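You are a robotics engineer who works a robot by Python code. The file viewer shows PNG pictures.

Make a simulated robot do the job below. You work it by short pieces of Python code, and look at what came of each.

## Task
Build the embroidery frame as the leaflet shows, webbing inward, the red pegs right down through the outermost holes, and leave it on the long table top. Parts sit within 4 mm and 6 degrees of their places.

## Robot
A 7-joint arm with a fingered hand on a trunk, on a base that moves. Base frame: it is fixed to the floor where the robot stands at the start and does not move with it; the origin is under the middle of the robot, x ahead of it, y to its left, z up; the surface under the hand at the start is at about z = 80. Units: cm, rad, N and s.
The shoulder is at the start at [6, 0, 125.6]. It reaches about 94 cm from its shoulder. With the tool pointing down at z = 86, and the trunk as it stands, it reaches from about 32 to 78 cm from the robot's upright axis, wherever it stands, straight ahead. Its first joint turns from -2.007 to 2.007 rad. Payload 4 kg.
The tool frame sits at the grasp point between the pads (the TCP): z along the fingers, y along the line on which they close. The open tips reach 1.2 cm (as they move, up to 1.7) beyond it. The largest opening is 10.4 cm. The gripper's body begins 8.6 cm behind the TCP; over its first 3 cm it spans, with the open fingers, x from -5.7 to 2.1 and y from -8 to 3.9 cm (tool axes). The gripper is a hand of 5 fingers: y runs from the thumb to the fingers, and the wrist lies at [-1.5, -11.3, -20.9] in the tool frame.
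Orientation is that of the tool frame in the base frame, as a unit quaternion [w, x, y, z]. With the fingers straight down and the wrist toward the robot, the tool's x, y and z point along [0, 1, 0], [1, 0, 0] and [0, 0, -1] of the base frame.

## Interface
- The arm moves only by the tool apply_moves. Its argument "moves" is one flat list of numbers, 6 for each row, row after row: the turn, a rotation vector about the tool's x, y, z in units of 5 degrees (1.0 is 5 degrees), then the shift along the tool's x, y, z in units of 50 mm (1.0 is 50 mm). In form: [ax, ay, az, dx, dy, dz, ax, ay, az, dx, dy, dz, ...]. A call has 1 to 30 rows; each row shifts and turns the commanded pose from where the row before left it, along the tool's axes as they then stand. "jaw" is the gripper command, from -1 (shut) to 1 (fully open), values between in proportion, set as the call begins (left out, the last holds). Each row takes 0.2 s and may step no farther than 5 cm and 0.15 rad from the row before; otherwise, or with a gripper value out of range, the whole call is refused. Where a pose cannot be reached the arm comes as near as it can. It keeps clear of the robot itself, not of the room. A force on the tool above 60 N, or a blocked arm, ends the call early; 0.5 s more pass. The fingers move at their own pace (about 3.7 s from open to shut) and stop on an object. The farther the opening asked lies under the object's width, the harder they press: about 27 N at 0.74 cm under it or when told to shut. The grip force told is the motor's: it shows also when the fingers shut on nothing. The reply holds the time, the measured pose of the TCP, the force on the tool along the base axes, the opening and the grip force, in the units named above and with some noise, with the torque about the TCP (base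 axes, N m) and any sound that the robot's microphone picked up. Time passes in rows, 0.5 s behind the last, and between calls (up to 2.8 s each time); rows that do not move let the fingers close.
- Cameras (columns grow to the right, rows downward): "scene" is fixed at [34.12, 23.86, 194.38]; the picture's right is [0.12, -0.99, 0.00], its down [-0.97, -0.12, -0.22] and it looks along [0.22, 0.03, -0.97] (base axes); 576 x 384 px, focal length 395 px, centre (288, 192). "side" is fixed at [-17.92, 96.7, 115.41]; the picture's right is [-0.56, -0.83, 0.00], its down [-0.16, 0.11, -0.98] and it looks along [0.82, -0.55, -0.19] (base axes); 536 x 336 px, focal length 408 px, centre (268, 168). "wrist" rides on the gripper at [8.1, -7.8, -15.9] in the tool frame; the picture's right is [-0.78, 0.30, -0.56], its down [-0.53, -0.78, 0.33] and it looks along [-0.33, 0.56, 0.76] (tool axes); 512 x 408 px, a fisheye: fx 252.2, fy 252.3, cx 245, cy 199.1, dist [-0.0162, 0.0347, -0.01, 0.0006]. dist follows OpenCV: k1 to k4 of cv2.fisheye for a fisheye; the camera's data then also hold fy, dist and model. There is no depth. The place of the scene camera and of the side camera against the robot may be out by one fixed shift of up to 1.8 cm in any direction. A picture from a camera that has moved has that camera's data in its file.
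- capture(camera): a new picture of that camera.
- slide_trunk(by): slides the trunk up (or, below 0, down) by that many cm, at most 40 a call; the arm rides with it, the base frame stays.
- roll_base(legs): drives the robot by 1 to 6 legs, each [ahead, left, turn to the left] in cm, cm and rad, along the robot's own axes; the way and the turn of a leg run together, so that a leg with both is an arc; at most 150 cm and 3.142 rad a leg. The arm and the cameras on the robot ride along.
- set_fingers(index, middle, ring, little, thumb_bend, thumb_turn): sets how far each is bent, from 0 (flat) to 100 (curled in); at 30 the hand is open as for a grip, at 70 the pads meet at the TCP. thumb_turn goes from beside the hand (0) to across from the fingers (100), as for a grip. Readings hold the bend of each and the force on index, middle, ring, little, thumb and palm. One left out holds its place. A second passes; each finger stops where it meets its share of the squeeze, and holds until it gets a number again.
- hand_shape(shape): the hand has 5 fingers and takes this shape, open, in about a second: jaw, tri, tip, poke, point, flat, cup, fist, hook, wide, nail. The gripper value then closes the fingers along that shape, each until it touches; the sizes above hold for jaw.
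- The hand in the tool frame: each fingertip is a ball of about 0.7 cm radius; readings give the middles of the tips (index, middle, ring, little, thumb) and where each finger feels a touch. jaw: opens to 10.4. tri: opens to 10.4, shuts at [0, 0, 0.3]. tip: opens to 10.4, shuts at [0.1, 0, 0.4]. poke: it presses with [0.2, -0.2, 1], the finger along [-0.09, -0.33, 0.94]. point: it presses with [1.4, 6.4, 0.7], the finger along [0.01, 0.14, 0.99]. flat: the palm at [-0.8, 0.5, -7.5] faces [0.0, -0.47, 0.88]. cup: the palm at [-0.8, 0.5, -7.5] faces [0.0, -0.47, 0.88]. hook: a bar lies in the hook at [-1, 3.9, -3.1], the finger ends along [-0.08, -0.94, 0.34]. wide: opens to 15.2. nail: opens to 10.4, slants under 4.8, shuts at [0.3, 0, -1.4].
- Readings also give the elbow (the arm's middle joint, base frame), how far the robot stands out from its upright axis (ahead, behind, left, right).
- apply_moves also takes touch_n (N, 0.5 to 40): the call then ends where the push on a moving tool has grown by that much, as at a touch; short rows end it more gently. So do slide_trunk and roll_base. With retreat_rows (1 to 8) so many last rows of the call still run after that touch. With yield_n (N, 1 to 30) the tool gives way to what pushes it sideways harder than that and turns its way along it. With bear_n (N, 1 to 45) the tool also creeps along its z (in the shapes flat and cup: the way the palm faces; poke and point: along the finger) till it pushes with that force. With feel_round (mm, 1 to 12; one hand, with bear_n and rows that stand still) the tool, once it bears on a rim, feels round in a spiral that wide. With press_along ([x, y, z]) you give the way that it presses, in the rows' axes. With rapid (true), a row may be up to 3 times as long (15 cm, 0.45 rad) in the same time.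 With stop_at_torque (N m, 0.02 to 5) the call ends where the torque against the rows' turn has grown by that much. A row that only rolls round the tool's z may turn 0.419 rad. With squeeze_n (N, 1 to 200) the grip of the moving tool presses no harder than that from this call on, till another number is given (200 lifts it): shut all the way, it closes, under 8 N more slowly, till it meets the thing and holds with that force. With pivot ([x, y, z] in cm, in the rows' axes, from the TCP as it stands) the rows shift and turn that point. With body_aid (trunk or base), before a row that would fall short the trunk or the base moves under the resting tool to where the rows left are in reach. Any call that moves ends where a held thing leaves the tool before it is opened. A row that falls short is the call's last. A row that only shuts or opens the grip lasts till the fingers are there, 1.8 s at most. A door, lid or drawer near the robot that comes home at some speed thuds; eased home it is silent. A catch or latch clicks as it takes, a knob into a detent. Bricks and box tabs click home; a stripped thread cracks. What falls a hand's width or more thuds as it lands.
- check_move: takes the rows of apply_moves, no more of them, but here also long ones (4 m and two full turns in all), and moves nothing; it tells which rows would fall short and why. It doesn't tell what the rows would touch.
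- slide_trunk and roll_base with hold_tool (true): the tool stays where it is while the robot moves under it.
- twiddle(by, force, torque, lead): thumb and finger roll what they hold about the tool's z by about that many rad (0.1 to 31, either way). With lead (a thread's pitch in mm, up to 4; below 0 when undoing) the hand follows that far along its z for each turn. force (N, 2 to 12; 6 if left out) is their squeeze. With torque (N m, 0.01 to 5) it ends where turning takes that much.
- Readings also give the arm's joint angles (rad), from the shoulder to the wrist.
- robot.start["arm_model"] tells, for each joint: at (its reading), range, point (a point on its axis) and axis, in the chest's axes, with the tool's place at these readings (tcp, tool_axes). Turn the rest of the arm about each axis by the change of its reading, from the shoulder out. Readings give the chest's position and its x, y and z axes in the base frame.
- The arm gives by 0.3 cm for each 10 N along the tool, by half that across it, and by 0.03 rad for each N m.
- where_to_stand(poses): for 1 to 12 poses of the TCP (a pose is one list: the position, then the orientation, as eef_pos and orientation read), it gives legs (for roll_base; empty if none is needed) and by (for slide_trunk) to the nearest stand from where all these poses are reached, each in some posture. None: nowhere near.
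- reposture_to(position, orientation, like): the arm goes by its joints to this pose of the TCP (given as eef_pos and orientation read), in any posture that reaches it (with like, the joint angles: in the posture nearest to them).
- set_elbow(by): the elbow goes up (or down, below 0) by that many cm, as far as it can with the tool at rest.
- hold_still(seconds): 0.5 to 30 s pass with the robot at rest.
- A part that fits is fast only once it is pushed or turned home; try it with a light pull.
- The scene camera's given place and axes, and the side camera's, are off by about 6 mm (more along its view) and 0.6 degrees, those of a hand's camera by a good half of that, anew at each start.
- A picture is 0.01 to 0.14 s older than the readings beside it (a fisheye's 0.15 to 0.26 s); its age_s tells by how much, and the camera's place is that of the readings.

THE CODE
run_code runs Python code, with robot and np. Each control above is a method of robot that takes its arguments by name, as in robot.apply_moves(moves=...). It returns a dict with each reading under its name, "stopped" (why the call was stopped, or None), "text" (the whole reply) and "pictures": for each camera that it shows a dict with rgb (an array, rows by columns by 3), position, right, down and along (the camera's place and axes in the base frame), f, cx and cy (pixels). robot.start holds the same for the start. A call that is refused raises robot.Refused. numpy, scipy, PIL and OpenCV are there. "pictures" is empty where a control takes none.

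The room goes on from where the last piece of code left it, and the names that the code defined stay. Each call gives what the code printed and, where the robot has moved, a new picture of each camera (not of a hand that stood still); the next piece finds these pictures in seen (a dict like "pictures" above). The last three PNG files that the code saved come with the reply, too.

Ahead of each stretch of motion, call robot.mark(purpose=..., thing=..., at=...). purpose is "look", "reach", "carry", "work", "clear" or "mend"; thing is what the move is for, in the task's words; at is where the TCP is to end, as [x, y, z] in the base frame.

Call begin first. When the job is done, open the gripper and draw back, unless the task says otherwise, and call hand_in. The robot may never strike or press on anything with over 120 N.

Request:
begin()

```text
The code runs in /workdir/runs/start0.
clock: 0.0
eef_pos: [57.32, -15.83, 112.75]
orientation: [-0.001, 0.707, 0.707, -0.001]
ft_force: [0.8, 1.0, 0.8]
ft_torque: [0.06, 0.02, 0.03]
width: 10.38
finger_force: 0.2
shape: jaw
bend: [30.0, 30.0, 30.0, 30.0, 30.0, 97.0]
finger forces: [0.0, 0.0, 0.1, 0.0, 0.1, 0.1]
fingertips: [[0.65, 5.76, 0.38], [-1.1, 5.92, 0.41], [-2.75, 5.86, 0.1], [-4.25, 5.64, -1.94], [-0.02, -5.95, 0.18]]
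joint angles: [0.342, 0.497, -0.091, 1.78, 0.853, 0.38, -1.134]
elbow: [21.61, -5.44, 156.3]
trunk travel left (down, up): [-83.6, 15.4]
robot x, y, heading: [0.16, 0.11, 0.003]
stands out: [64.8, 27.6, 27.6, 27.6]
chest position: [0.19, -0.02, 125.46]
chest axes: [[1.0, 0.0, -0.0014], [0.0, 1.0, -0.0001], [0.0014, 0.0001, 1.0]]
at 0 s; pictures: scene, wrist, side
```

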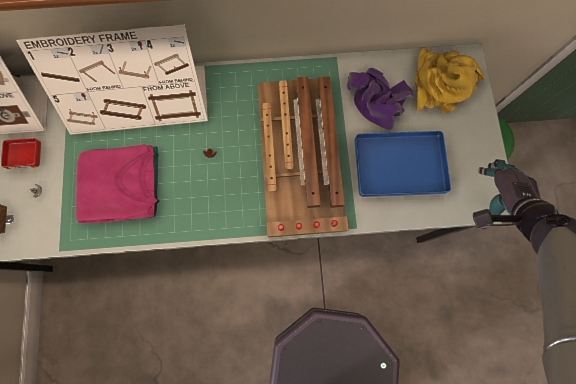

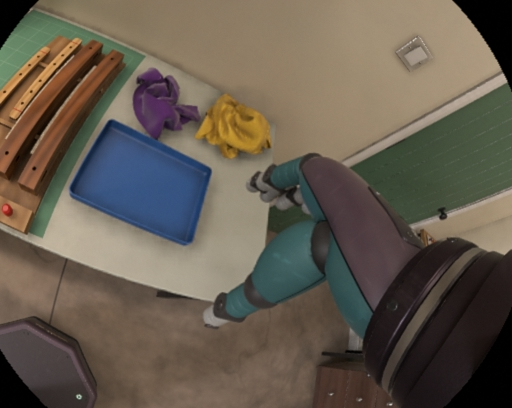

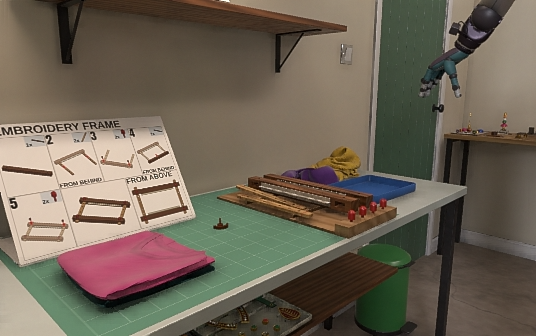

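```python
from PIL import Image
import cv2
P=robot.start['pictures']
for k,v in P.items():
    print(k,{a:b for a,b in v.items() if a!='rgb'})
def crop(img,x0,y0,x1,y1,s,name):
    im=Image.fromarray(np.asarray(img).astype(np.uint8)).crop((x0,y0,x1,y1)).resize((int((x1-x0)*s),int((y1-y0)*s)),Image.LANCZOS); im.save(name)
crop(P['scene']['rgb'],10,15,220,145,6,'a.png')
crop(P['side']['rgb'],0,110,205,275,6,'b.png')
crop(P['scene']['rgb'],245,65,365,245,6,'c.png')
print(robot.start.keys()); print(robot.start['arm_model'])
```

```text
scene {'position': array([ 34.12,  23.86, 194.38]), 'right': array([ 0.1232, -0.9924,  0.    ]), 'down': array([-0.9672, -0.1201, -0.224 ]), 'along': array([ 0.2223,  0.0276, -0.9746]), 'f': 395.0, 'cx': 288.0, 'cy': 192.0, 'age_s': 0.071}
wrist {'position': array([ 49.36,  -7.75, 128.66]), 'right': array([ 0.2959, -0.7756,  0.5576]), 'down': array([-0.7773, -0.5347, -0.3315]), 'along': array([ 0.5552, -0.3353, -0.7611]), 'f': 252.2, 'cx': 245.0, 'cy': 199.1, 'fy': 252.3, 'dist': array([-0.0162,  0.0347, -0.01  ,  0.0006]), 'model': 'fisheye', 'age_s': 0.207}
side {'position': array([-17.92,  96.7 , 115.41]), 'right': array([-0.5564, -0.8309,  0.    ]), 'down': array([-0.1594,  0.1067, -0.9814]), 'along': array([ 0.8155, -0.5461, -0.1918]), 'f': 407.7, 'cx': 268.0, 'cy': 168.0, 'age_s': 0.092}
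dict_keys(['stopped', 'text', 'clock', 'eef_pos', 'orientation', 'ft_force', 'ft_torque', 'width', 'finger_force', 'shape', 'bend', 'finger forces', 'fingertips', 'joint angles', 'elbow', 'trunk travel left (down, up)', 'robot x, y, heading', 'stands out', 'chest position', 'chest axes', 'pictures', 'arm_model'])
{'at': [0.34121, 0.49655, -0.09076, 1.77971, 0.85382, 0.38118, -1.13464], 'range': [[-1.95477, 1.95477], [-0.31416, 2.70526], [-2.56563, 2.56563], [0.03491, 2.6529], [-2.86234, 2.86234], [-2.00713, 2.00713], [-3.00197, 3.00197]], 'point': [[5.84, -0.01, -9.98], [5.82, -0.01, 0.02], [10.52, -1.69, 9.26], [21.49, -5.6, 30.81], [29.17, -9.37, 23.58], [45.48, -17.39, 8.22], [49.7, -17.39, 2.63]], 'axis': [[0.0014, 0.0001, -1.0], [0.3347, 0.9423, 0.0006], [0.4477, -0.1596, 0.8798], [0.4084, 0.9118, -0.0425], [0.6852, -0.337, -0.6456], [0.7229, 0.4224, 0.5468], [0.6032, 0.0001, -0.7976]], 'slides': [False, False, False, False, False, False, False], 'tcp': [56.86, -15.89, -12.69], 'tool_axes': [[0.0, 1.0, 0.0002], [1.0, 0.0, 0.0017], [0.0017, 0.0002, -1.0]]}
at 0 s; pictures: a.png, b.png, c.png
```

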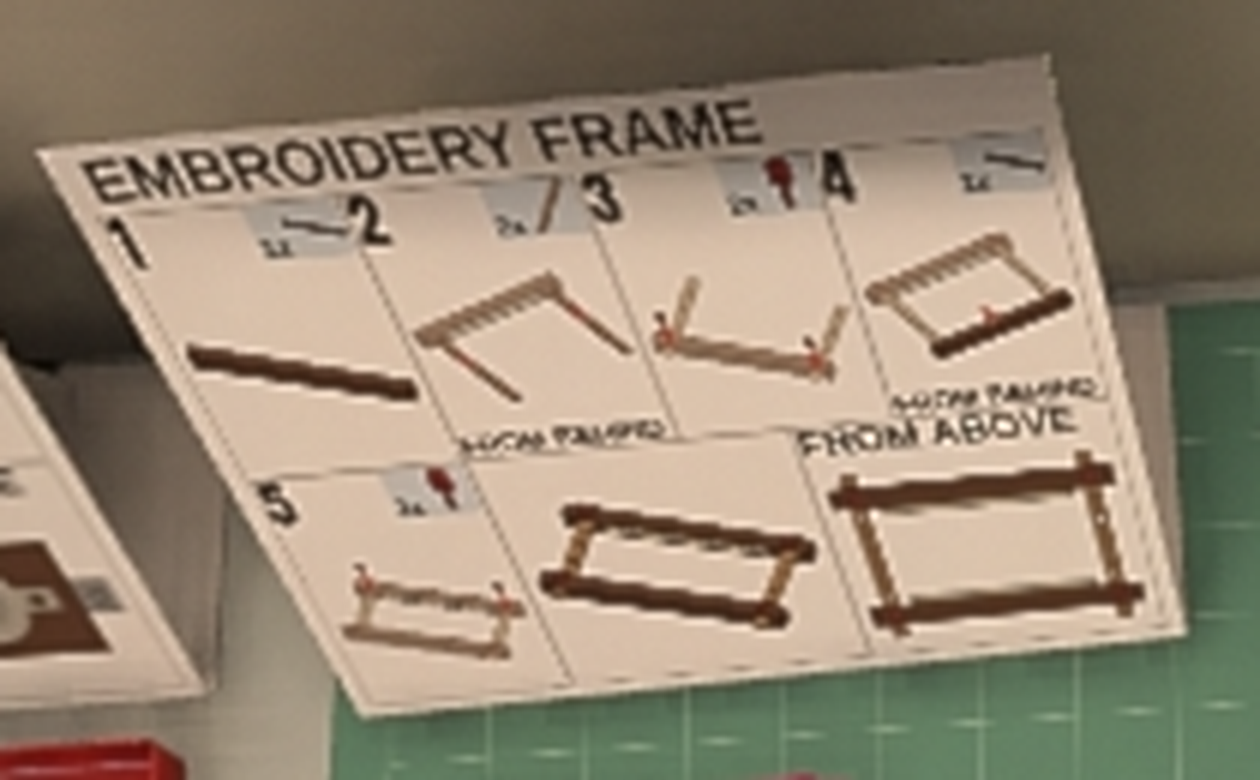

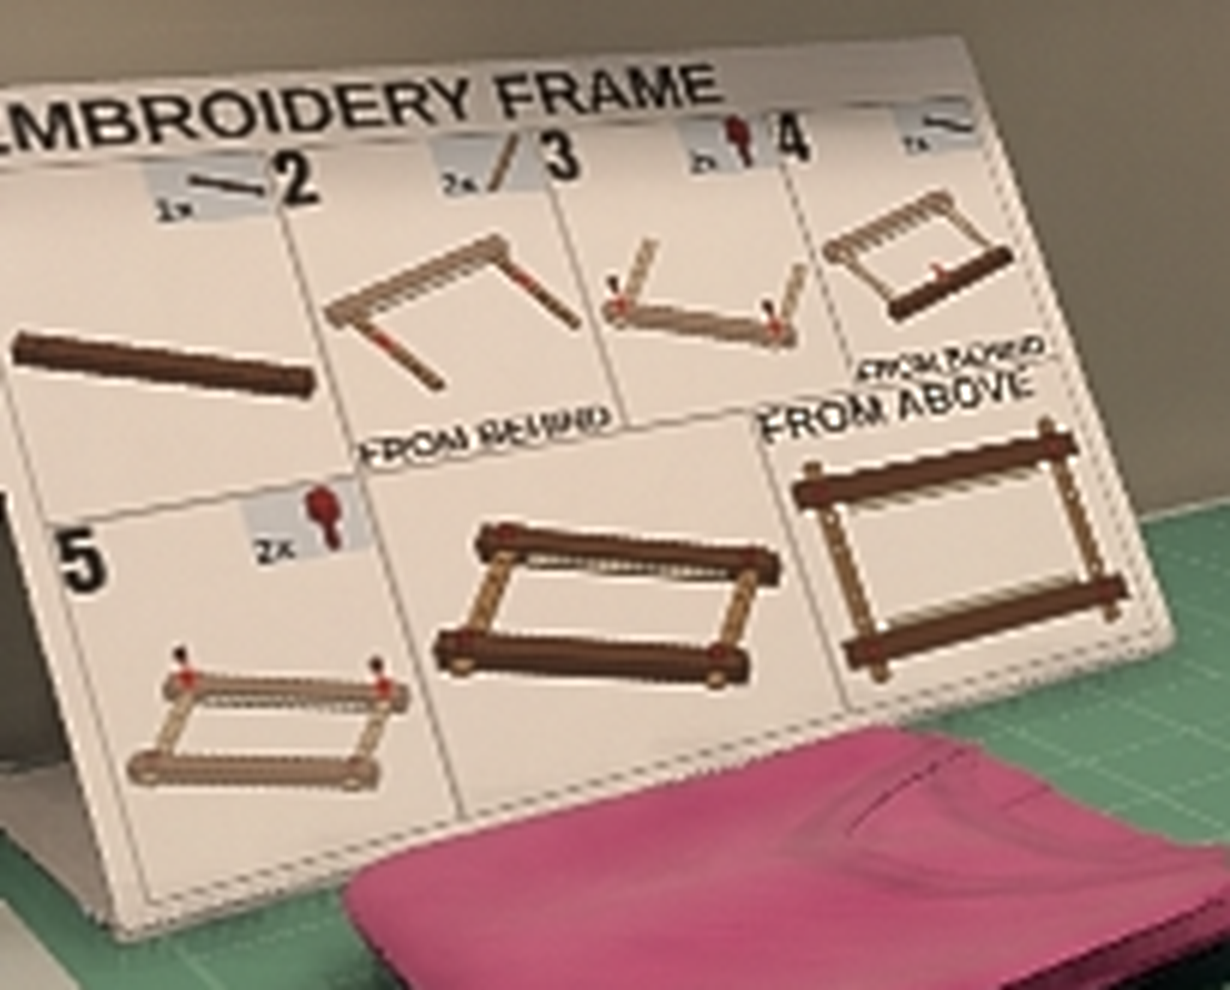

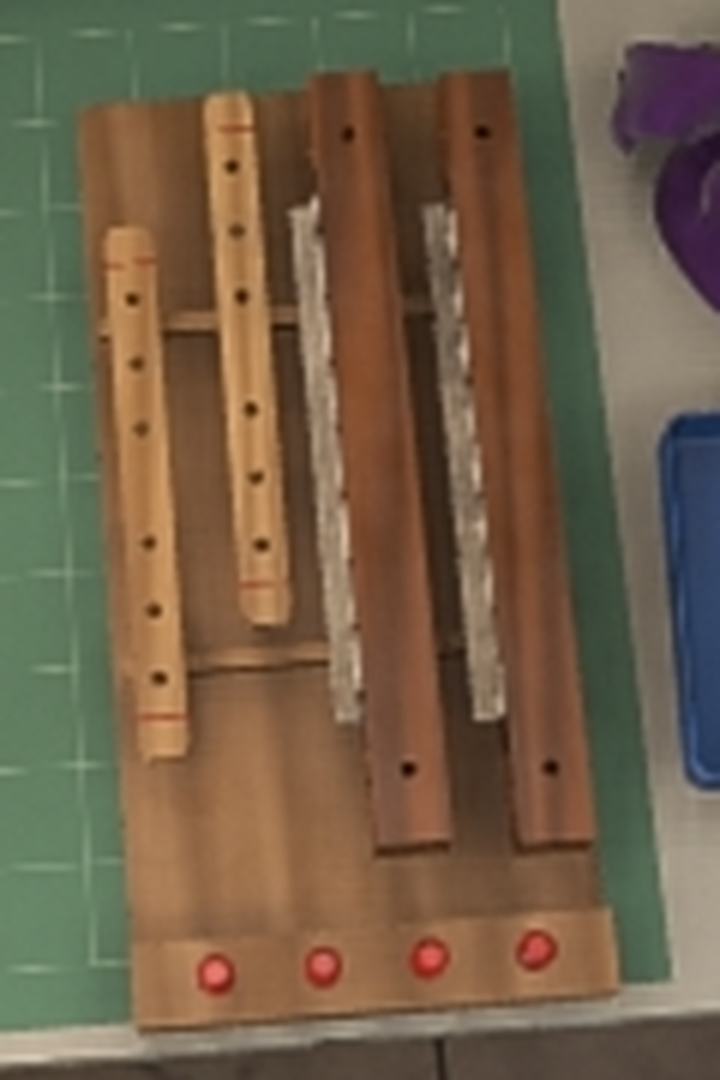

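```python
def avg(cam,n=8):
    ims=[]
    for i in range(n):
        r=robot.capture(camera=cam); p=r['pictures'][cam]; ims.append(np.asarray(p['rgb']).astype(float))
    p=dict(p); p['rgb']=np.mean(ims,0); return p
S=avg('scene'); D=avg('side'); W=avg('wrist')
crop(D['rgb'],205,150,415,250,7,'a.png')
crop(W['rgb'],0,20,150,250,5,'b.png')
crop(S['rgb'],0,0,576,384,2.6,'c.png')
r=robot.capture(camera='scene'); print(r['text'])
```

```text
taken
at 0 s; pictures: a.png, b.png, c.png
```

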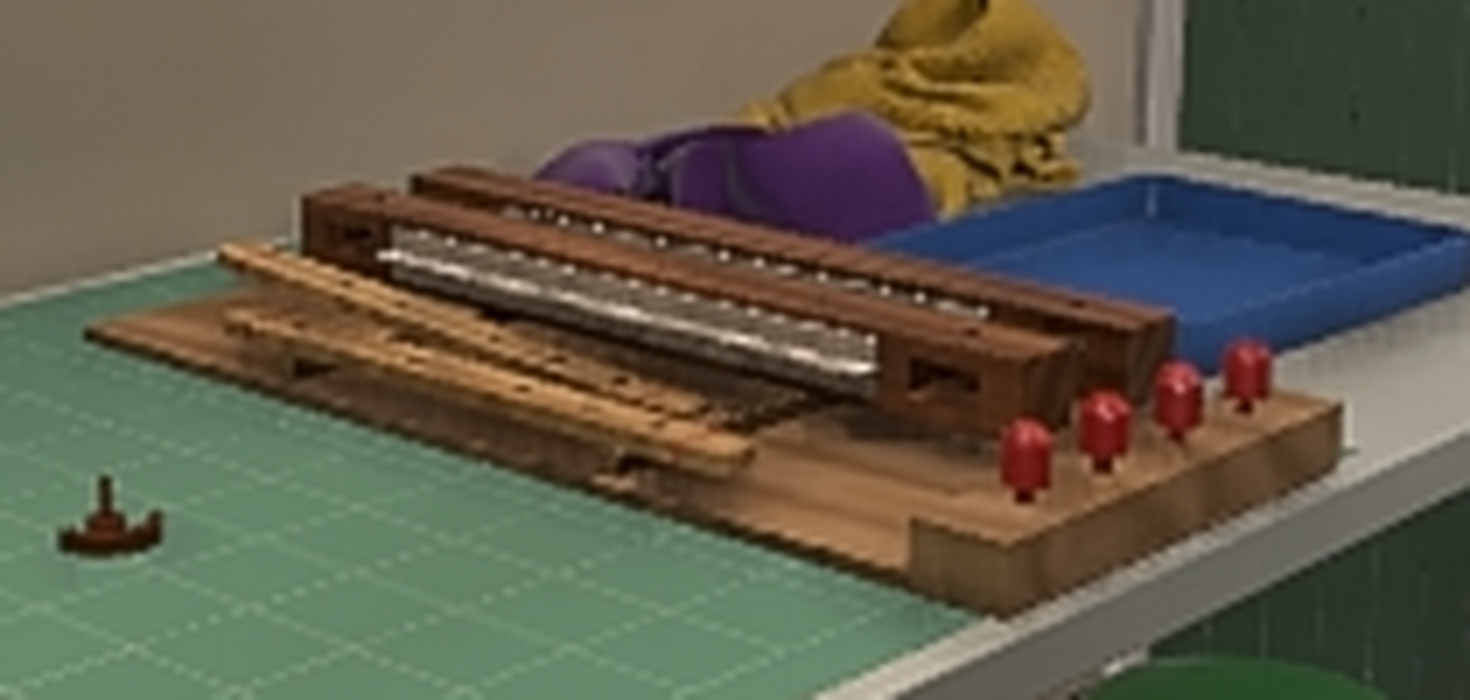

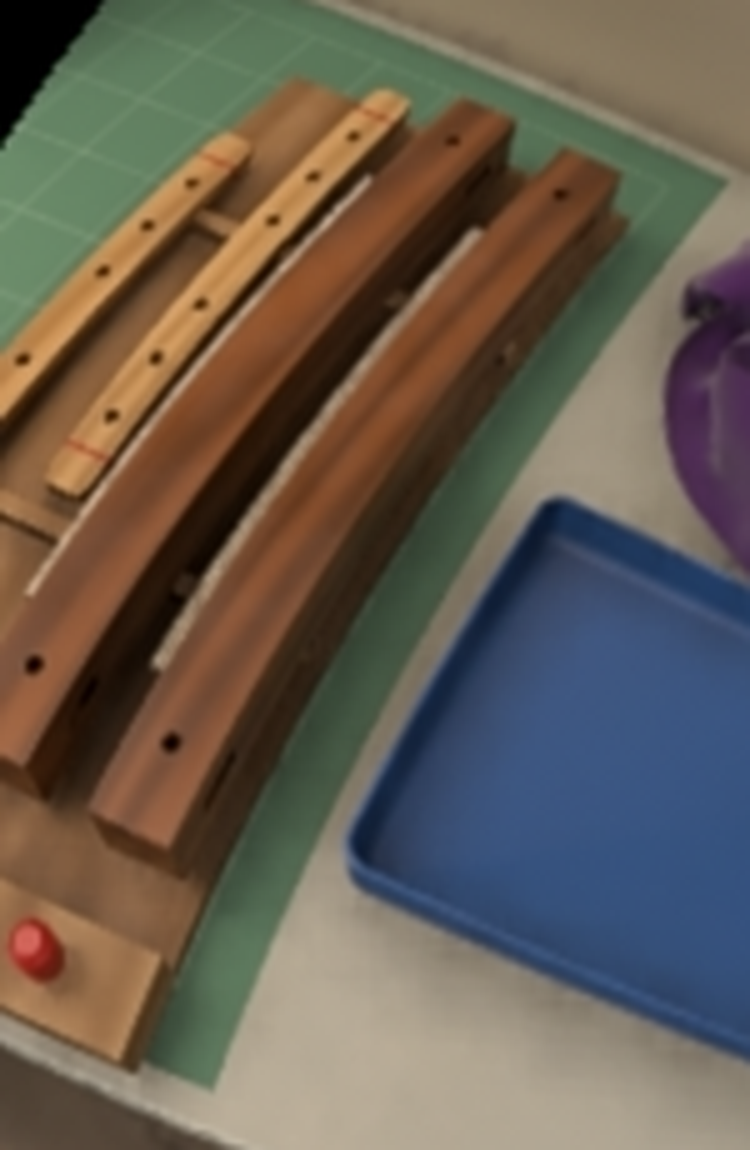

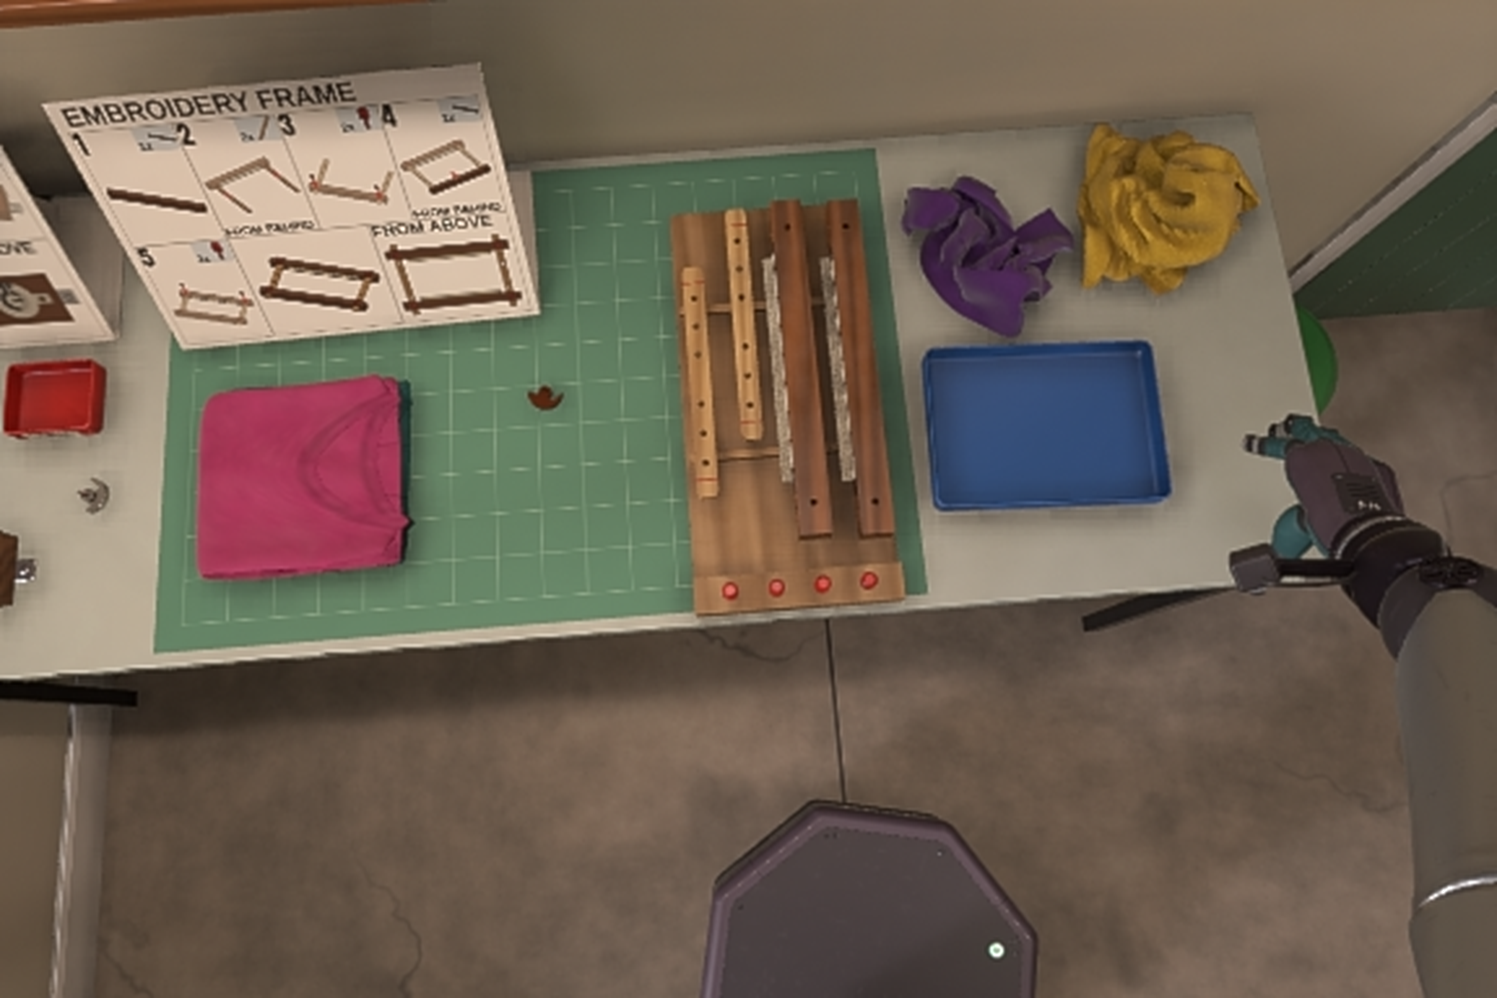

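```python
from scipy.spatial.transform import Rotation as Rot
from scipy.optimize import least_squares
np.set_printoptions(precision=2,suppress=True,linewidth=150)
def ray(c,u,v):
    if c.get('model')=='fisheye':
        K=np.array([[c['f'],0,c['cx']],[0,c['fy'],c['cy']],[0,0,1.]])
        x=(u-c['cx'])/c['f']; y=(v-c['cy'])/c['fy']; td=np.hypot(x,y); t=td; k=c['dist']
        for i in range(20):
            f=t*(1+k[0]*t**2+k[1]*t**4+k[2]*t**6+k[3]*t**8)-td
            t-=f/(1+3*k[0]*t**2+5*k[1]*t**4+7*k[2]*t**6+9*k[3]*t**8)
        s=np.sin(t)/max(td,1e-9); d=np.array([x*s,y*s,np.cos(t)])
    else:
        d=np.array([(u-c['cx'])/c['f'],(v-c['cy'])/c['f'],1.])
    d=d[0]*np.array(c['right'])+d[1]*np.array(c['down'])+d[2]*np.array(c['along'])
    return np.array(c['position'],float),d/np.linalg.norm(d)
def proj(c,p):
    p=np.asarray(p,float); q=p-np.array(c['position']); x=q@np.array(c['right']); y=q@np.array(c['down']); z=q@np.array(c['along'])
    if c.get('model')=='fisheye':
        r=np.hypot(x,y); t=np.arctan2(r,z); k=c['dist']; td=t*(1+k[0]*t**2+k[1]*t**4+k[2]*t**6+k[3]*t**8)
        s=td/np.maximum(r,1e-9); return np.stack([c['cx']+c['f']*x*s,c['cy']+c['fy']*y*s],-1)
    return np.stack([c['cx']+c['f']*x/z,c['cy']+c['f']*y/z],-1)
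def onz(c,u,v,z):
    o,d=ray(c,u,v); return o+d*(z-o[2])/d[2]
def tri(obs):
    A=np.zeros((3,3)); b=np.zeros(3); rs=[]
    for c,(u,v) in obs:
        o,d=ray(c,u,v); M=np.eye(3)-np.outer(d,d); A+=M; b+=M@o; rs.append((o,M))
    p=np.linalg.solve(A,b); return p,[np.linalg.norm(M@(p-o)) for o,M in rs]
from PIL import ImageDraw
def gcrop(img,x0,y0,x1,y1,s,name,step=10,pts=None,gain=1.0,lines=None):
    a=np.clip(np.asarray(img).astype(float)*gain,0,255).astype(np.uint8)
    im=Image.fromarray(a).crop((x0,y0,x1,y1)).resize((int((x1-x0)*s),int((y1-y0)*s)),Image.BICUBIC)
    d=ImageDraw.Draw(im)
    for x in range((x0//step+1)*step,x1,step):
        X=(x+.5-x0)*s; d.line([X,0,X,8],fill=(255,255,0)); d.text((X-8,9),str(x),fill=(255,255,0))
    for y in range((y0//step+1)*step,y1,step):
        Y=(y+.5-y0)*s; d.line([0,Y,8,Y],fill=(255,255,0)); d.text((10,Y-5),str(y),fill=(255,255,0))
    if pts is not None:
        for u,v in pts:
            X=(u+.5-x0)*s;Y=(v+.5-y0)*s; d.line([X-4,Y,X+4,Y],fill=(0,255,255)); d.line([X,Y-4,X,Y+4],fill=(0,255,255))
    if lines is not None:
        for L in lines:
            d.line([((u+.5-x0)*s,(v+.5-y0)*s) for u,v in L],fill=(0,255,255))
    im.save(name)
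def darkc(img,u,v,r=3):
    g=np.asarray(img)[...,0].astype(float)
    for it in range(3):
        ui,vi=int(round(u)),int(round(v))
        yy,xx=np.mgrid[vi-r:vi+r+1,ui-r:ui+r+1]; p=g[vi-r:vi+r+1,ui-r:ui+r+1]
        m=np.hypot(xx-u,yy-v)<=r
        bg=np.percentile(p[m],70); w=np.clip(bg-p-0.2*(bg-p[m].min()),0,None)*m
        u=(w*xx).sum()/w.sum(); v=(w*yy).sum()/w.sum()
    return np.array([u,v])
def fc(X,Y,x0,y0,s): return (X/s+x0-.5,Y/s+y0-.5)
sc=lambda X,Y:fc(X,Y,245,65,6); sd=lambda X,Y:fc(X,Y,205,150,7); sw=lambda X,Y:fc(X,Y,0,20,5)
F={'r1f':(sc(348,133),sw(452,141),sd(381,196)),'r1n':(sc(408,768),sw(34,664),sd(975,328)),
'r2f':(sc(482,131),sw(561,194),None),'r2n':(sc(550,767),sw(171,742),sd(1076,303)),
'b1':(sc(231,166),sw(353,136),None),'b2':(sc(236,231),sw(313,177),None),'b3':(sc(241,297),sw(273,220),None),'b4':(sc(250,409),sw(201,304),None),'b5':(sc(255,477),sw(156,357),None),'b6':(sc(261,545),sw(111,415),sd(620,381)),
'a1':(sc(132,299),sw(192,183),None),'a2':(sc(136,364),sw(147,226),None),'a3':(sc(141,428),sw(103,271),None),'a4':(sc(149,542),sw(23,359),None),'a5':(sc(153,610),None,None),'a6':(sc(159,678),None,None)}
FO={}
for k,(s,w,d) in F.items():
    s=darkc(S['rgb'],*s,2); 
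    if w is not None: w=darkc(W['rgb'],*w,3)
    FO[k]=(s,w,d)
    print(k,s,w,tri([(S,s),(W,w)]) if w is not None else '',tri([(S,s),(D,d)]) if d is not None else '')
for s,d in [((216,972),(1027,422)),((324,965),(1105,394)),((430,957),(1178,366)),((536,949),(1247,343))]:
    print(tri([(S,sc(*s)),(D,sd(*d))]))
print(tri([(S,sc(536,949)),(W,sw(31,936))]))
f2=lambda X,Y:fc(X,Y,0,0,2.6)
for n,p in dict(matNL=(155,652),matNR=(927,593),matFR=(876,149),rackNL=(696,614),rackFL=(671,215),thing=(545,400),shirtNR=(408,562),shirtR=(412,522),shirtFR=(410,380),leafR=(540,314),leafL=(183,349),leafback=(532,171),trayNL=(937,508),trayNR=(1170,497),tabFR=(1253,113),tabN=(700,628),tabN2=(1200,588)).items():
    print(n,onz(S,*f2(*p),80))
print(tri([(S,f2(876,149)),(W,sw(727,180))]),tri([(S,f2(927,593)),(W,sw(213,1089))]))
```

```text
r1f [302.45  86.94] [89.91 47.51] (array([92.61, 26.52, 84.34]), [np.float64(0.2783426984216131), np.float64(0.2783426984216026)]) (array([91.23, 26.82, 86.84]), [np.float64(0.2987937322953408), np.float64(0.2987937322953418)])
r1n [312.48 192.63] [  6.23 152.43] (array([60.22, 19.98, 83.63]), [np.float64(0.1476992842868365), np.float64(0.14769928428682738)]) (array([59.4 , 20.14, 86.69]), [np.float64(0.07288417389549191), np.float64(0.07288417389547178)])
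r2f [324.96  86.58] [111.84  58.52] (array([93.66, 19.7 , 84.22]), [np.float64(0.30501767618760556), np.float64(0.30501767618761483)]) 
r2n [336.48 192.46] [ 33.85 168.1 ] (array([61.16, 13.13, 83.57]), [np.float64(0.17870733747836245), np.float64(0.1787073374783822)]) (array([60.38, 13.52, 86.51]), [np.float64(0.14528462131097786), np.float64(0.14528462131098624)])
b1 [283.3   92.32] [70.29 46.81] (array([91.28, 32.28, 82.06]), [np.float64(0.2760241397289253), np.float64(0.2760241397289149)]) 
b2 [284.05 103.02] [62.24 54.87] (array([87.86, 31.64, 81.78]), [np.float64(0.2473645151675733), np.float64(0.2473645151675909)]) 
b3 [284.77 113.96] [54.12 63.64] (array([84.45, 30.99, 81.43]), [np.float64(0.25775374439294607), np.float64(0.25775374439293186)]) 
b4 [286.33 132.76] [39.68 80.37] (array([78.58, 29.8 , 80.93]), [np.float64(0.22925738150406158), np.float64(0.22925738150409922)]) 
b5 [287.17 144.17] [30.78 91.12] (array([75.06, 29.11, 80.7 ]), [np.float64(0.2441662128584923), np.float64(0.24416621285849413)]) 
b6 [288.09 155.42] [ 21.85 102.71] (array([71.61, 28.42, 80.44]), [np.float64(0.2258408223048263), np.float64(0.22584082230484132)]) (array([70.66, 28.53, 83.16]), [np.float64(0.24759983163458898), np.float64(0.24759983163456678)])
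a1 [266.68 114.46] [37.95 56.28] (array([83.64, 36.52, 81.3 ]), [np.float64(0.23798078024071553), np.float64(0.23798078024074584)]) 
a2 [267.5  125.21] [29.05 64.67] (array([80.12, 35.8 , 81.37]), [np.float64(0.21717907959674562), np.float64(0.21717907959676908)]) 
a3 [268.12 136.03] [20.12 73.83] (array([76.71, 35.16, 81.29]), [np.float64(0.22057223582839353), np.float64(0.22057223582839547)]) 
a4 [269.29 155.06] [ 4.06 91.37] (array([70.77, 34.02, 81.22]), [np.float64(0.2182499463956045), np.float64(0.21824994639560893)]) 
a5 [270.12 166.33] None  
a6 [271.05 177.54] None  
(array([48.88, 27.84, 86.86]), [np.float64(0.13808788658897775), np.float64(0.13808788658899224)])
(array([49.83, 23.  , 86.83]), [np.float64(0.16617154237578574), np.float64(0.16617154237579362)])
(array([50.78, 18.23, 86.89]), [np.float64(0.15509259361563404), np.float64(0.1550925936156303)])
(array([51.73, 13.43, 86.81]), [np.float64(0.12705102280692582), np.float64(0.12705102280692926)])
(array([52.45, 13.05, 83.32]), [np.float64(0.2459499382988896), np.float64(0.24594993829890197)])
matNL [35.05 90.26 80.  ]
matNR [52.1   6.13 80.  ]
matFR [106.53  17.11  80.  ]
rackNL [46.59 31.48 80.  ]
rackFL [94.51 41.09 80.  ]
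thing [69.22 52.38 80.  ]
shirtNR [48.4  64.49 80.  ]
shirtR [52.98 64.95 80.  ]
shirtFR [69.7  68.53 80.  ]
leafR [79.77 54.78 80.  ]
leafL [70.19 95.94 80.  ]
leafback [98.29 58.94 80.  ]
trayNL [61.96  5.83 80.  ]
trayNR [ 66.53 -20.51  80.  ]
tabFR [117.34 -29.22  80.  ]
tabN [45.1  30.83 80.  ]
tabN2 [ 56.44 -24.18  80.  ]
(array([107.1,  16.9,  79.5]), [np.float64(0.2787489058770627), np.float64(0.27874890587706136)]) (array([52.62,  5.74, 77.35]), [np.float64(0.09703547219216292), np.float64(0.09703547219218486)])
at 0 s; pictures: none, as the robot has not moved
```

```python
TH=np.radians(11.4)
def T2B(a,b,z): return np.array([a*np.cos(TH)-b*np.sin(TH),a*np.sin(TH)+b*np.cos(TH),z])
def B2T(p): p=np.asarray(p,float); return np.stack([p[...,0]*np.cos(TH)+p[...,1]*np.sin(TH),-p[...,0]*np.sin(TH)+p[...,1]*np.cos(TH),p[...,2]],-1)
R0=np.array([[0,1,0],[1,0,0],[0,0,-1.]]).T
def Rz(t): return Rot.from_rotvec([0,0,t]).as_matrix()
def Rpsi(psi): return Rz(TH+np.radians(psi))@R0
def quat(R): q=Rot.from_matrix(R).as_quat(); return [q[3],q[0],q[1],q[2]]
def q2R(q): return Rot.from_quat([q[1],q[2],q[3],q[0]]).as_matrix()
AM=robot.start['arm_model']; q0=np.array(AM['at']); QR=np.array(AM['range']); PT=np.array(AM['point']); AX=np.array(AM['axis']); AX/=np.linalg.norm(AX,axis=1)[:,None]
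def fk(q):
    R=np.eye(3); t=np.zeros(3); ps=[]; ax=[]
    for i in range(7):
        ps.append(R@PT[i]+t); ax.append(R@AX[i])
        Ri=Rot.from_rotvec(AX[i]*(q[i]-q0[i])).as_matrix()
        t=t+R@(PT[i]-Ri@PT[i]); R=R@Ri
    return R@np.array(AM['tcp'])+t, R@np.array(AM['tool_axes']).T, np.array(ps), np.array(ax)
def ik(p,R,q,n=40):
    q=q.copy()
    for it in range(n):
        pp,RR,ps,ax=fk(q); e=np.r_[(p-pp)/30,Rot.from_matrix(R@RR.T).as_rotvec()]
        J=np.vstack([np.cross(ax,pp-ps).T/30,ax.T])
        if np.linalg.norm(e)<1e-4: break
        dq=J.T@np.linalg.solve(J@J.T+1e-3*np.eye(6),e)
        dq*=min(1,0.3/np.abs(dq).max()); q=np.clip(q+dq,QR[:,0],QR[:,1])
    return q,np.linalg.norm(e),np.linalg.svd(J)[1][-1],ps
seq=[(79.5,1,95,-90),(79.5,1,83,-90),(74,25,95,0),(68.5,49.5,82,90),(74,35,92,0),(79,19.3,81,-90),(52,38,81,0),(86,13.7,81,-90),(85,38,81,0),(54,3,84,0),(52,49.5,85,0),(54,8,84,0),(85,49.5,85,0),(85,49.5,92,0),(79.5,7.7,83,-90),(68.5,26,82,-90),(54,13,84,0),(52,29.5,85,0),(52,29.5,92,0),(85,29.5,85,0)]
def evalstand(ba,bb,hd,cz,verbose=False):
    C=T2B(ba,bb,cz); RC=Rz(hd); q=q0.copy(); out=[]
    pp,RR,_,_=fk(q); prev=np.r_[B2T(RC@pp+C),np.degrees(hd-TH)]
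    for s in seq:
        s=np.array(s,float); m=9
        for t in np.linspace(0,1,7)[1:]:
            w=prev+(s-prev)*t
            q,e,sv,ps=ik(RC.T@(T2B(*w[:3])-C),RC.T@Rpsi(w[3]),q); m=min(m,sv)
        prev=s; mar=np.minimum(q-QR[:,0],QR[:,1]-q).min(); out.append((e,m,mar))
        if verbose: print(s,q,round(e,4),round(m,3),B2T(RC@ps[3]+C))
    out=np.array(out); return out[:,0].max(),out[:,1].min(),out[:,2].min()
for ba in (12,16,20):
  for bb in (15,25):
    for cz in (125.5,115,105):
        print(ba,bb,cz,np.array(evalstand(ba,bb,TH,cz)))
# shelf & leaflet
print('leaf TR',B2T(tri([(S,f2(481,64)),(D,fc(963,37,0,110,6))])[0]),'leaf BR',B2T(tri([(S,f2(540,314)),(D,fc(1176,648,0,110,6))])[0]))
print('thing top',B2T(tri([(S,f2(544,387)),(D,sd(105,477))])[0]), 'rack corner',B2T(tri([(S,sc(79,106)),(D,sd(84,329))])[0]))
crop(D['rgb'],400,0,536,120,8,'a.png'); crop(S['rgb'],140,125,240,230,10,'b.png'); crop(D['rgb'],40,200,260,320,6,'c.png')
```

```text
12 15 125.5 [0.3  0.01 0.  ]
12 15 115 [0.   0.08 0.  ]
12 15 105 [0.   0.08 0.24]
12 25 125.5 [0.28 0.01 0.  ]
12 25 115 [0.   0.09 0.  ]
12 25 105 [0.   0.01 0.  ]
16 15 125.5 [0.   0.09 0.28]
16 15 115 [0.   0.07 0.  ]
16 15 105 [0.   0.05 0.12]
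16 25 125.5 [0.18 0.07 0.  ]
16 25 115 [0.   0.06 0.  ]
16 25 105 [0.   0.02 0.  ]
20 15 125.5 [0.   0.04 0.19]
20 15 115 [0.   0.08 0.09]
20 15 105 [0.   0.08 0.01]
20 25 125.5 [0.09 0.1  0.  ]
20 25 115 [0.08 0.04 0.  ]
20 25 105 [0.12 0.03 0.  ]
leaf TR [103.25  38.06 107.68] leaf BR [88.56 37.83 81.49]
thing top [78.79 37.32 83.54] rack corner [99.95 21.7  82.01]
at 0 s; pictures: a.png, b.png, c.png
```

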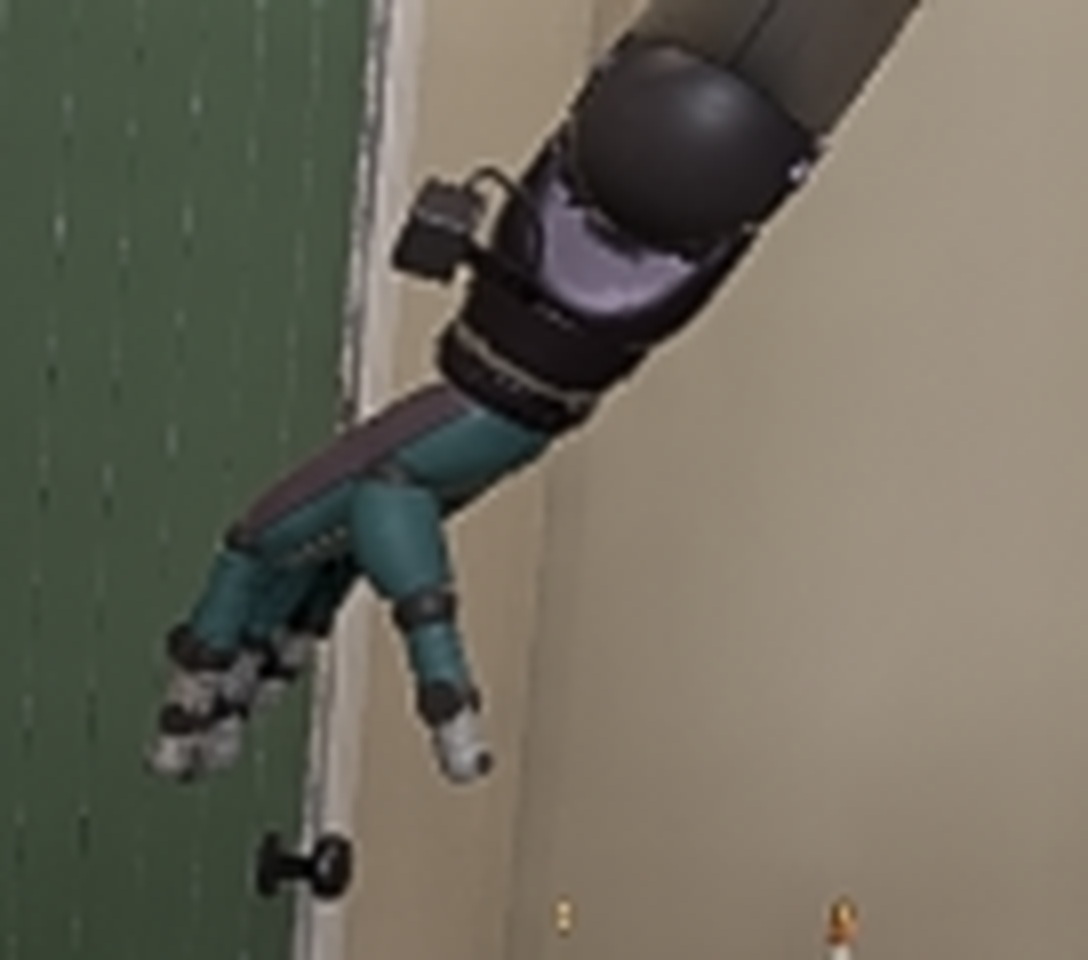

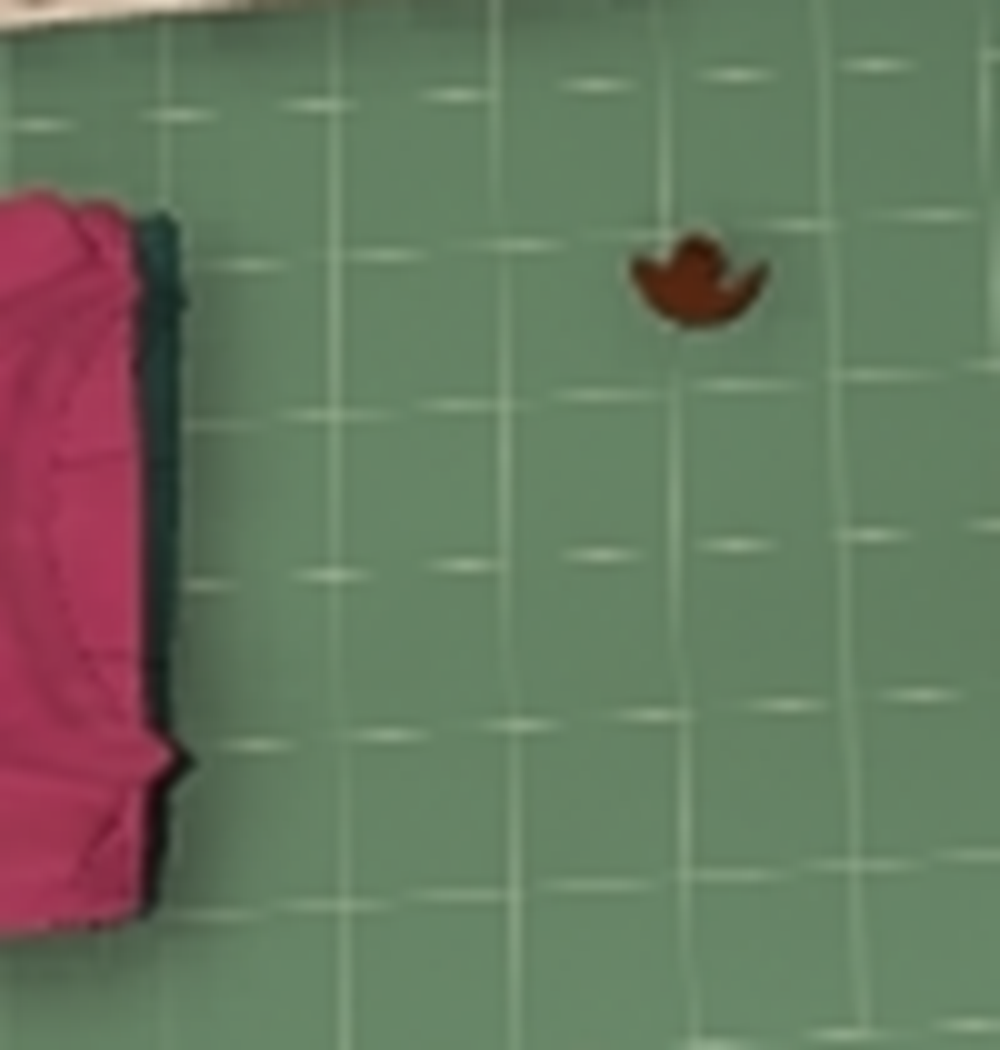

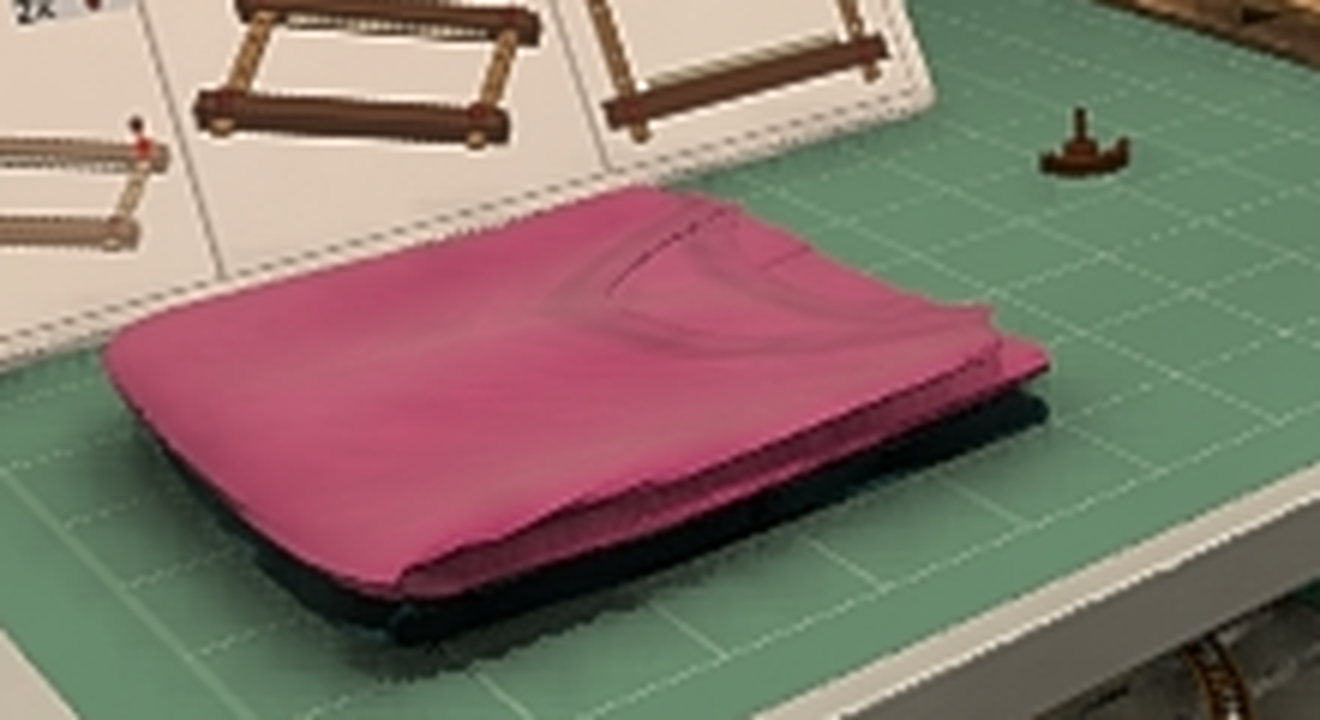

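```python
QM=QR.mean(1); QH=(QR[:,1]-QR[:,0])/2
def ik(p,R,q,n=25):
    q=q.copy()
    for it in range(n):
        pp,RR,ps,ax=fk(q); e=np.r_[(p-pp)/30,Rot.from_matrix(R@RR.T).as_rotvec()]
        J=np.vstack([np.cross(ax,pp-ps).T/30,ax.T])
        if it>8 and np.linalg.norm(e)<1e-4: break
        Jp=J.T@np.linalg.inv(J@J.T+1e-3*np.eye(6)); dq=Jp@e
        if it<8:
            g=-((q-QM)/QH)**5; g[2]-=0.1*q[2]; nv=np.linalg.svd(J)[2][-1]; dq+=0.3*nv*(nv@g)
        dq*=min(1,0.3/np.abs(dq).max()); q=np.clip(q+dq,QR[:,0],QR[:,1])
    return q,np.linalg.norm(e),np.linalg.svd(J)[1][-1],ps
for ba,bb,cz in [(16,10,118),(18,10,122),(18,14,120),(16,14,118),(16,18,120)]:
    print(ba,bb,cz,np.array(evalstand(ba,bb,TH,cz)))
evalstand(17,13,TH,119,True)
s3=lambda X,Y:fc(X,Y,140,125,10); d3=lambda X,Y:fc(X,Y,40,200,6)
print('shirt spike',B2T(tri([(S,s3(178,757)),(D,d3(988,308))])[0]),'NR',B2T(tri([(S,s3(143,910)),(D,d3(1048,355))])[0]),'FR',B2T(tri([(S,s3(120,210)),(D,d3(650,187))])[0]))
print('bottom',B2T(onz(S,*s3(193,762),83)),B2T(onz(S,*s3(185,295),82.5)),B2T(onz(S,*s3(158,900),82.5)),B2T(onz(S,*s3(143,500),85.5)))
print('shelf',B2T(onz(S,60,5,140)),B2T(onz(S,60,5,145)),B2T(onz(D,347,28,140)),B2T(onz(D,347,28,145)),B2T(onz(D,170,2,140)))
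```

```text
16 10 118 [0.   0.08 0.23]
18 10 122 [0.   0.07 0.26]
18 14 120 [0.   0.07 0.18]
16 14 118 [0.   0.11 0.21]
16 18 120 [0.   0.1  0.16]
[ 79.5   1.   95.  -90. ] [-0.58  1.32 -1.13  1.32  0.53  0.93  1.28] 0.0 0.168 [ 51.21  31.45 127.84]
[ 79.5   1.   83.  -90. ] [-0.43  1.41 -0.79  1.23  0.22  0.75  1.59] 0.0 0.372 [ 54.22  27.34 124.76]
[74. 25. 95.  0.] [-0.54  0.74 -0.36  1.88 -0.42 -0.07  0.78] 0.0 0.223 [ 43.02  25.21 144.85]
[68.5 49.5 82.  90. ] [ 0.11  1.59  1.11  1.29 -1.    0.56 -0.73] 0.0 0.094 [ 57.6    9.21 118.22]
[74. 35. 92.  0.] [-0.83  0.9  -0.47  1.74 -0.01  0.01  0.64] 0.0 0.169 [ 41.35  33.28 140.69]
[ 79.   19.3  81.  -90. ] [-0.73  1.51 -0.84  1.08  0.33  1.    1.82] 0.0 0.339 [ 48.92  36.18 121.35]
[52. 38. 81.  0.] [-1.54  1.22 -0.61  2.12  0.21 -0.3   1.15] 0.0 0.347 [ 23.85  45.78 131.19]
[ 86.   13.7  81.  -90. ] [-0.49  1.61 -0.89  0.75  0.33  1.12  1.76] 0.0 0.253 [ 53.66  29.5  117.85]
[85. 38. 81.  0.] [-0.63  1.32 -0.34  1.16 -0.23  0.14  0.85] 0.0 0.295 [ 50.26  32.9  127.71]
[54.  3. 84.  0.] [-0.07  1.09 -0.54  2.35 -0.58 -1.05  0.46] 0.0 0.292 [ 53.78  15.09 135.2 ]
[52.  49.5 85.   0. ] [-1.17  0.96 -0.08  1.88  1.58 -0.51 -0.53] 0.0 0.178 [ 33.99  39.33 139.17]
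[54.  8. 84.  0.] [-0.02  1.01 -0.3   2.41 -0.35 -0.95  0.25] 0.0 0.183 [ 52.34  13.58 137.8 ]
[85.  49.5 85.   0. ] [-0.93  1.47 -0.81  0.9   0.65  0.47  0.47] 0.0 0.232 [ 43.63  40.91 122.46]
[85.  49.5 92.   0. ] [-0.87  1.27 -0.6   0.96  0.24  0.49  0.62] 0.0 0.277 [ 44.39  38.44 129.58]
[ 79.5   7.7  83.  -90. ] [-0.55  1.42 -0.81  1.21  0.25  0.83  1.68] 0.0 0.355 [ 52.31  31.05 124.43]
[ 68.5  26.   82.  -90. ] [-0.99  1.35 -0.75  1.43  0.28  0.91  1.97] 0.0 0.381 [ 41.53  41.59 126.55]
[54. 13. 84.  0.] [-0.74  1.25 -0.69  2.43 -0.3  -1.06  0.91] 0.0 0.331 [ 47.27  35.5  129.98]
[52.  29.5 85.   0. ] [-1.07  0.96 -0.35  2.36  0.4  -0.59  0.54] 0.0 0.282 [ 36.55  38.08 139.19]
[52.  29.5 92.   0. ] [-0.96  0.63 -0.27  2.44  0.65 -0.47  0.11] 0.0 0.199 [ 34.6   29.82 147.35]
[85.  29.5 85.   0. ] [-0.49  1.17 -0.31  1.35  0.45  0.05  0.  ] 0.0 0.218 [ 51.26  28.   132.82]
shirt spike [64.33 52.62 83.43] NR [59.92 53.58 83.44] FR [81.42 54.81 83.61]
bottom [63.93 52.   83.  ] [78.27 52.36 82.5 ] [60.07 53.17 82.5 ] [71.12 52.61 85.5 ]
shelf [ 83.68  49.45 140.  ] [ 79.49  46.43 145.  ] [103.22 -50.65 140.  ] [123.89 -80.95 145.  ] [110.08  29.39 140.  ]
at 0 s; pictures: none, as the robot has not moved
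```

```python
LOG=[]; VIEWS=[]
def st(r,full=False):
    global last
    last=r; LOG.append({k:v for k,v in r.items() if k!='pictures'})
    R=q2R(r['orientation']); e=np.degrees(Rot.from_matrix(Rz(-TH)@R@R0.T).as_euler('zxy'))
    print('t',r['clock'],'T',B2T(r['eef_pos']),'psi,ra,rb',e,'F',B2T(r['ft_force']),'M',B2T(r['ft_torque']),'w',r['width'],'g',r['finger_force'],'stop',r['stopped'])
    if full: print(r['text'])
    return r
def wview(n=6):
    ps=[robot.capture(camera='wrist')['pictures']['wrist'] for i in range(n)]
    p=dict(ps[-1]); p['rgb']=np.mean([np.asarray(x['rgb'],float) for x in ps],0)
    for k in ('position','right','down','along'): p[k]=np.mean([x[k] for x in ps],0)
    p['psd']=np.std([x['position'] for x in ps],0); p['read']=LOG[-1] if LOG else None
    VIEWS.append(p); return p
W0=wview(); print(W0['psd'],W0['position'], robot.capture(camera='wrist').keys())
tgt=T2B(16,12,0)[:2]; th=0.3
V=np.array([[np.sin(th),-(1-np.cos(th))],[1-np.cos(th),np.sin(th)]])/th
leg=np.linalg.solve(V,tgt); print(leg)
robot.mark(purpose='reach',thing='first roller',at=list(T2B(79.5,0.8,83.5)))
r=st(robot.roll_base(legs=[[float(leg[0]),float(leg[1]),th]]),True)
W1=wview()
r=st(robot.slide_trunk(by=-7),True)
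W2=wview(); crop(W2['rgb'],0,0,512,408,3,'a.png')
```

```text
[0. 0. 0.] [ 49.36  -7.75 128.66] dict_keys(['stopped', 'text', 'taken', 'pictures'])
[15.45 12.82]
t 2.0 T [ 74.79   1.83 112.59] psi,ra,rb [6.1  0.08 0.08] F [ 0.57 -0.73 -0.6 ] M [ 0.01 -0.    0.01] w 10.38 g 0.1 stop None
clock: 2.0
eef_pos: [72.95, 16.58, 112.59]
orientation: [-0.001, 0.591, 0.806, 0.0]
ft_force: [0.7, -0.6, -0.6]
ft_torque: [0.01, 0.0, 0.01]
width: 10.38
finger_force: 0.1
shape: jaw
bend: [30.0, 30.0, 30.0, 30.0, 30.0, 97.0]
finger forces: [0.1, 0.1, 0.0, 0.1, 0.0, 0.0]
fingertips: [[0.65, 5.76, 0.38], [-1.1, 5.92, 0.41], [-2.75, 5.86, 0.1], [-4.25, 5.64, -1.94], [-0.02, -5.95, 0.18]]
joint angles: [0.339, 0.497, -0.093, 1.778, 0.85, 0.382, -1.131]
elbow: [35.9, 15.9, 156.36]
trunk travel left (down, up): [-83.6, 15.4]
robot x, y, heading: [13.5, 14.22, 0.306]
stands out: [64.8, 27.6, 27.6, 27.6]
chest position: [13.74, 14.52, 125.49]
chest axes: [[0.9538, 0.3005, -0.0017], [-0.3005, 0.9538, -0.0003], [0.0015, 0.0008, 1.0]]
t 3.4 T [ 74.74   1.93 105.73] psi,ra,rb [6.1 0.  0. ] F [0.18 0.88 0.2 ] M [ 0.01  0.02 -0.03] w 10.38 g 0.0 stop None
clock: 3.4
eef_pos: [72.88, 16.66, 105.73]
orientation: [0.0, 0.591, 0.806, 0.0]
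ft_force: [0.0, 0.9, 0.2]
ft_torque: [0.01, 0.02, -0.03]
width: 10.38
finger_force: 0.0
shape: jaw
bend: [30.0, 30.0, 30.0, 30.0, 30.0, 97.0]
finger forces: [0.1, 0.0, 0.0, 0.1, 0.0, 0.1]
fingertips: [[0.65, 5.76, 0.38], [-1.1, 5.92, 0.41], [-2.75, 5.86, 0.1], [-4.25, 5.64, -1.94], [-0.02, -5.95, 0.18]]
joint angles: [0.339, 0.496, -0.093, 1.777, 0.846, 0.384, -1.126]
elbow: [35.77, 15.79, 149.28]
trunk travel left (down, up): [-76.6, 22.4]
robot x, y, heading: [13.51, 14.24, 0.306]
stands out: [64.8, 27.6, 27.6, 27.6]
chest position: [13.68, 14.6, 118.45]
chest axes: [[0.9538, 0.3005, -0.0013], [-0.3005, 0.9538, -0.0002], [0.0012, 0.0006, 1.0]]
at 3 s; pictures: scene, wrist, side, a.png
```

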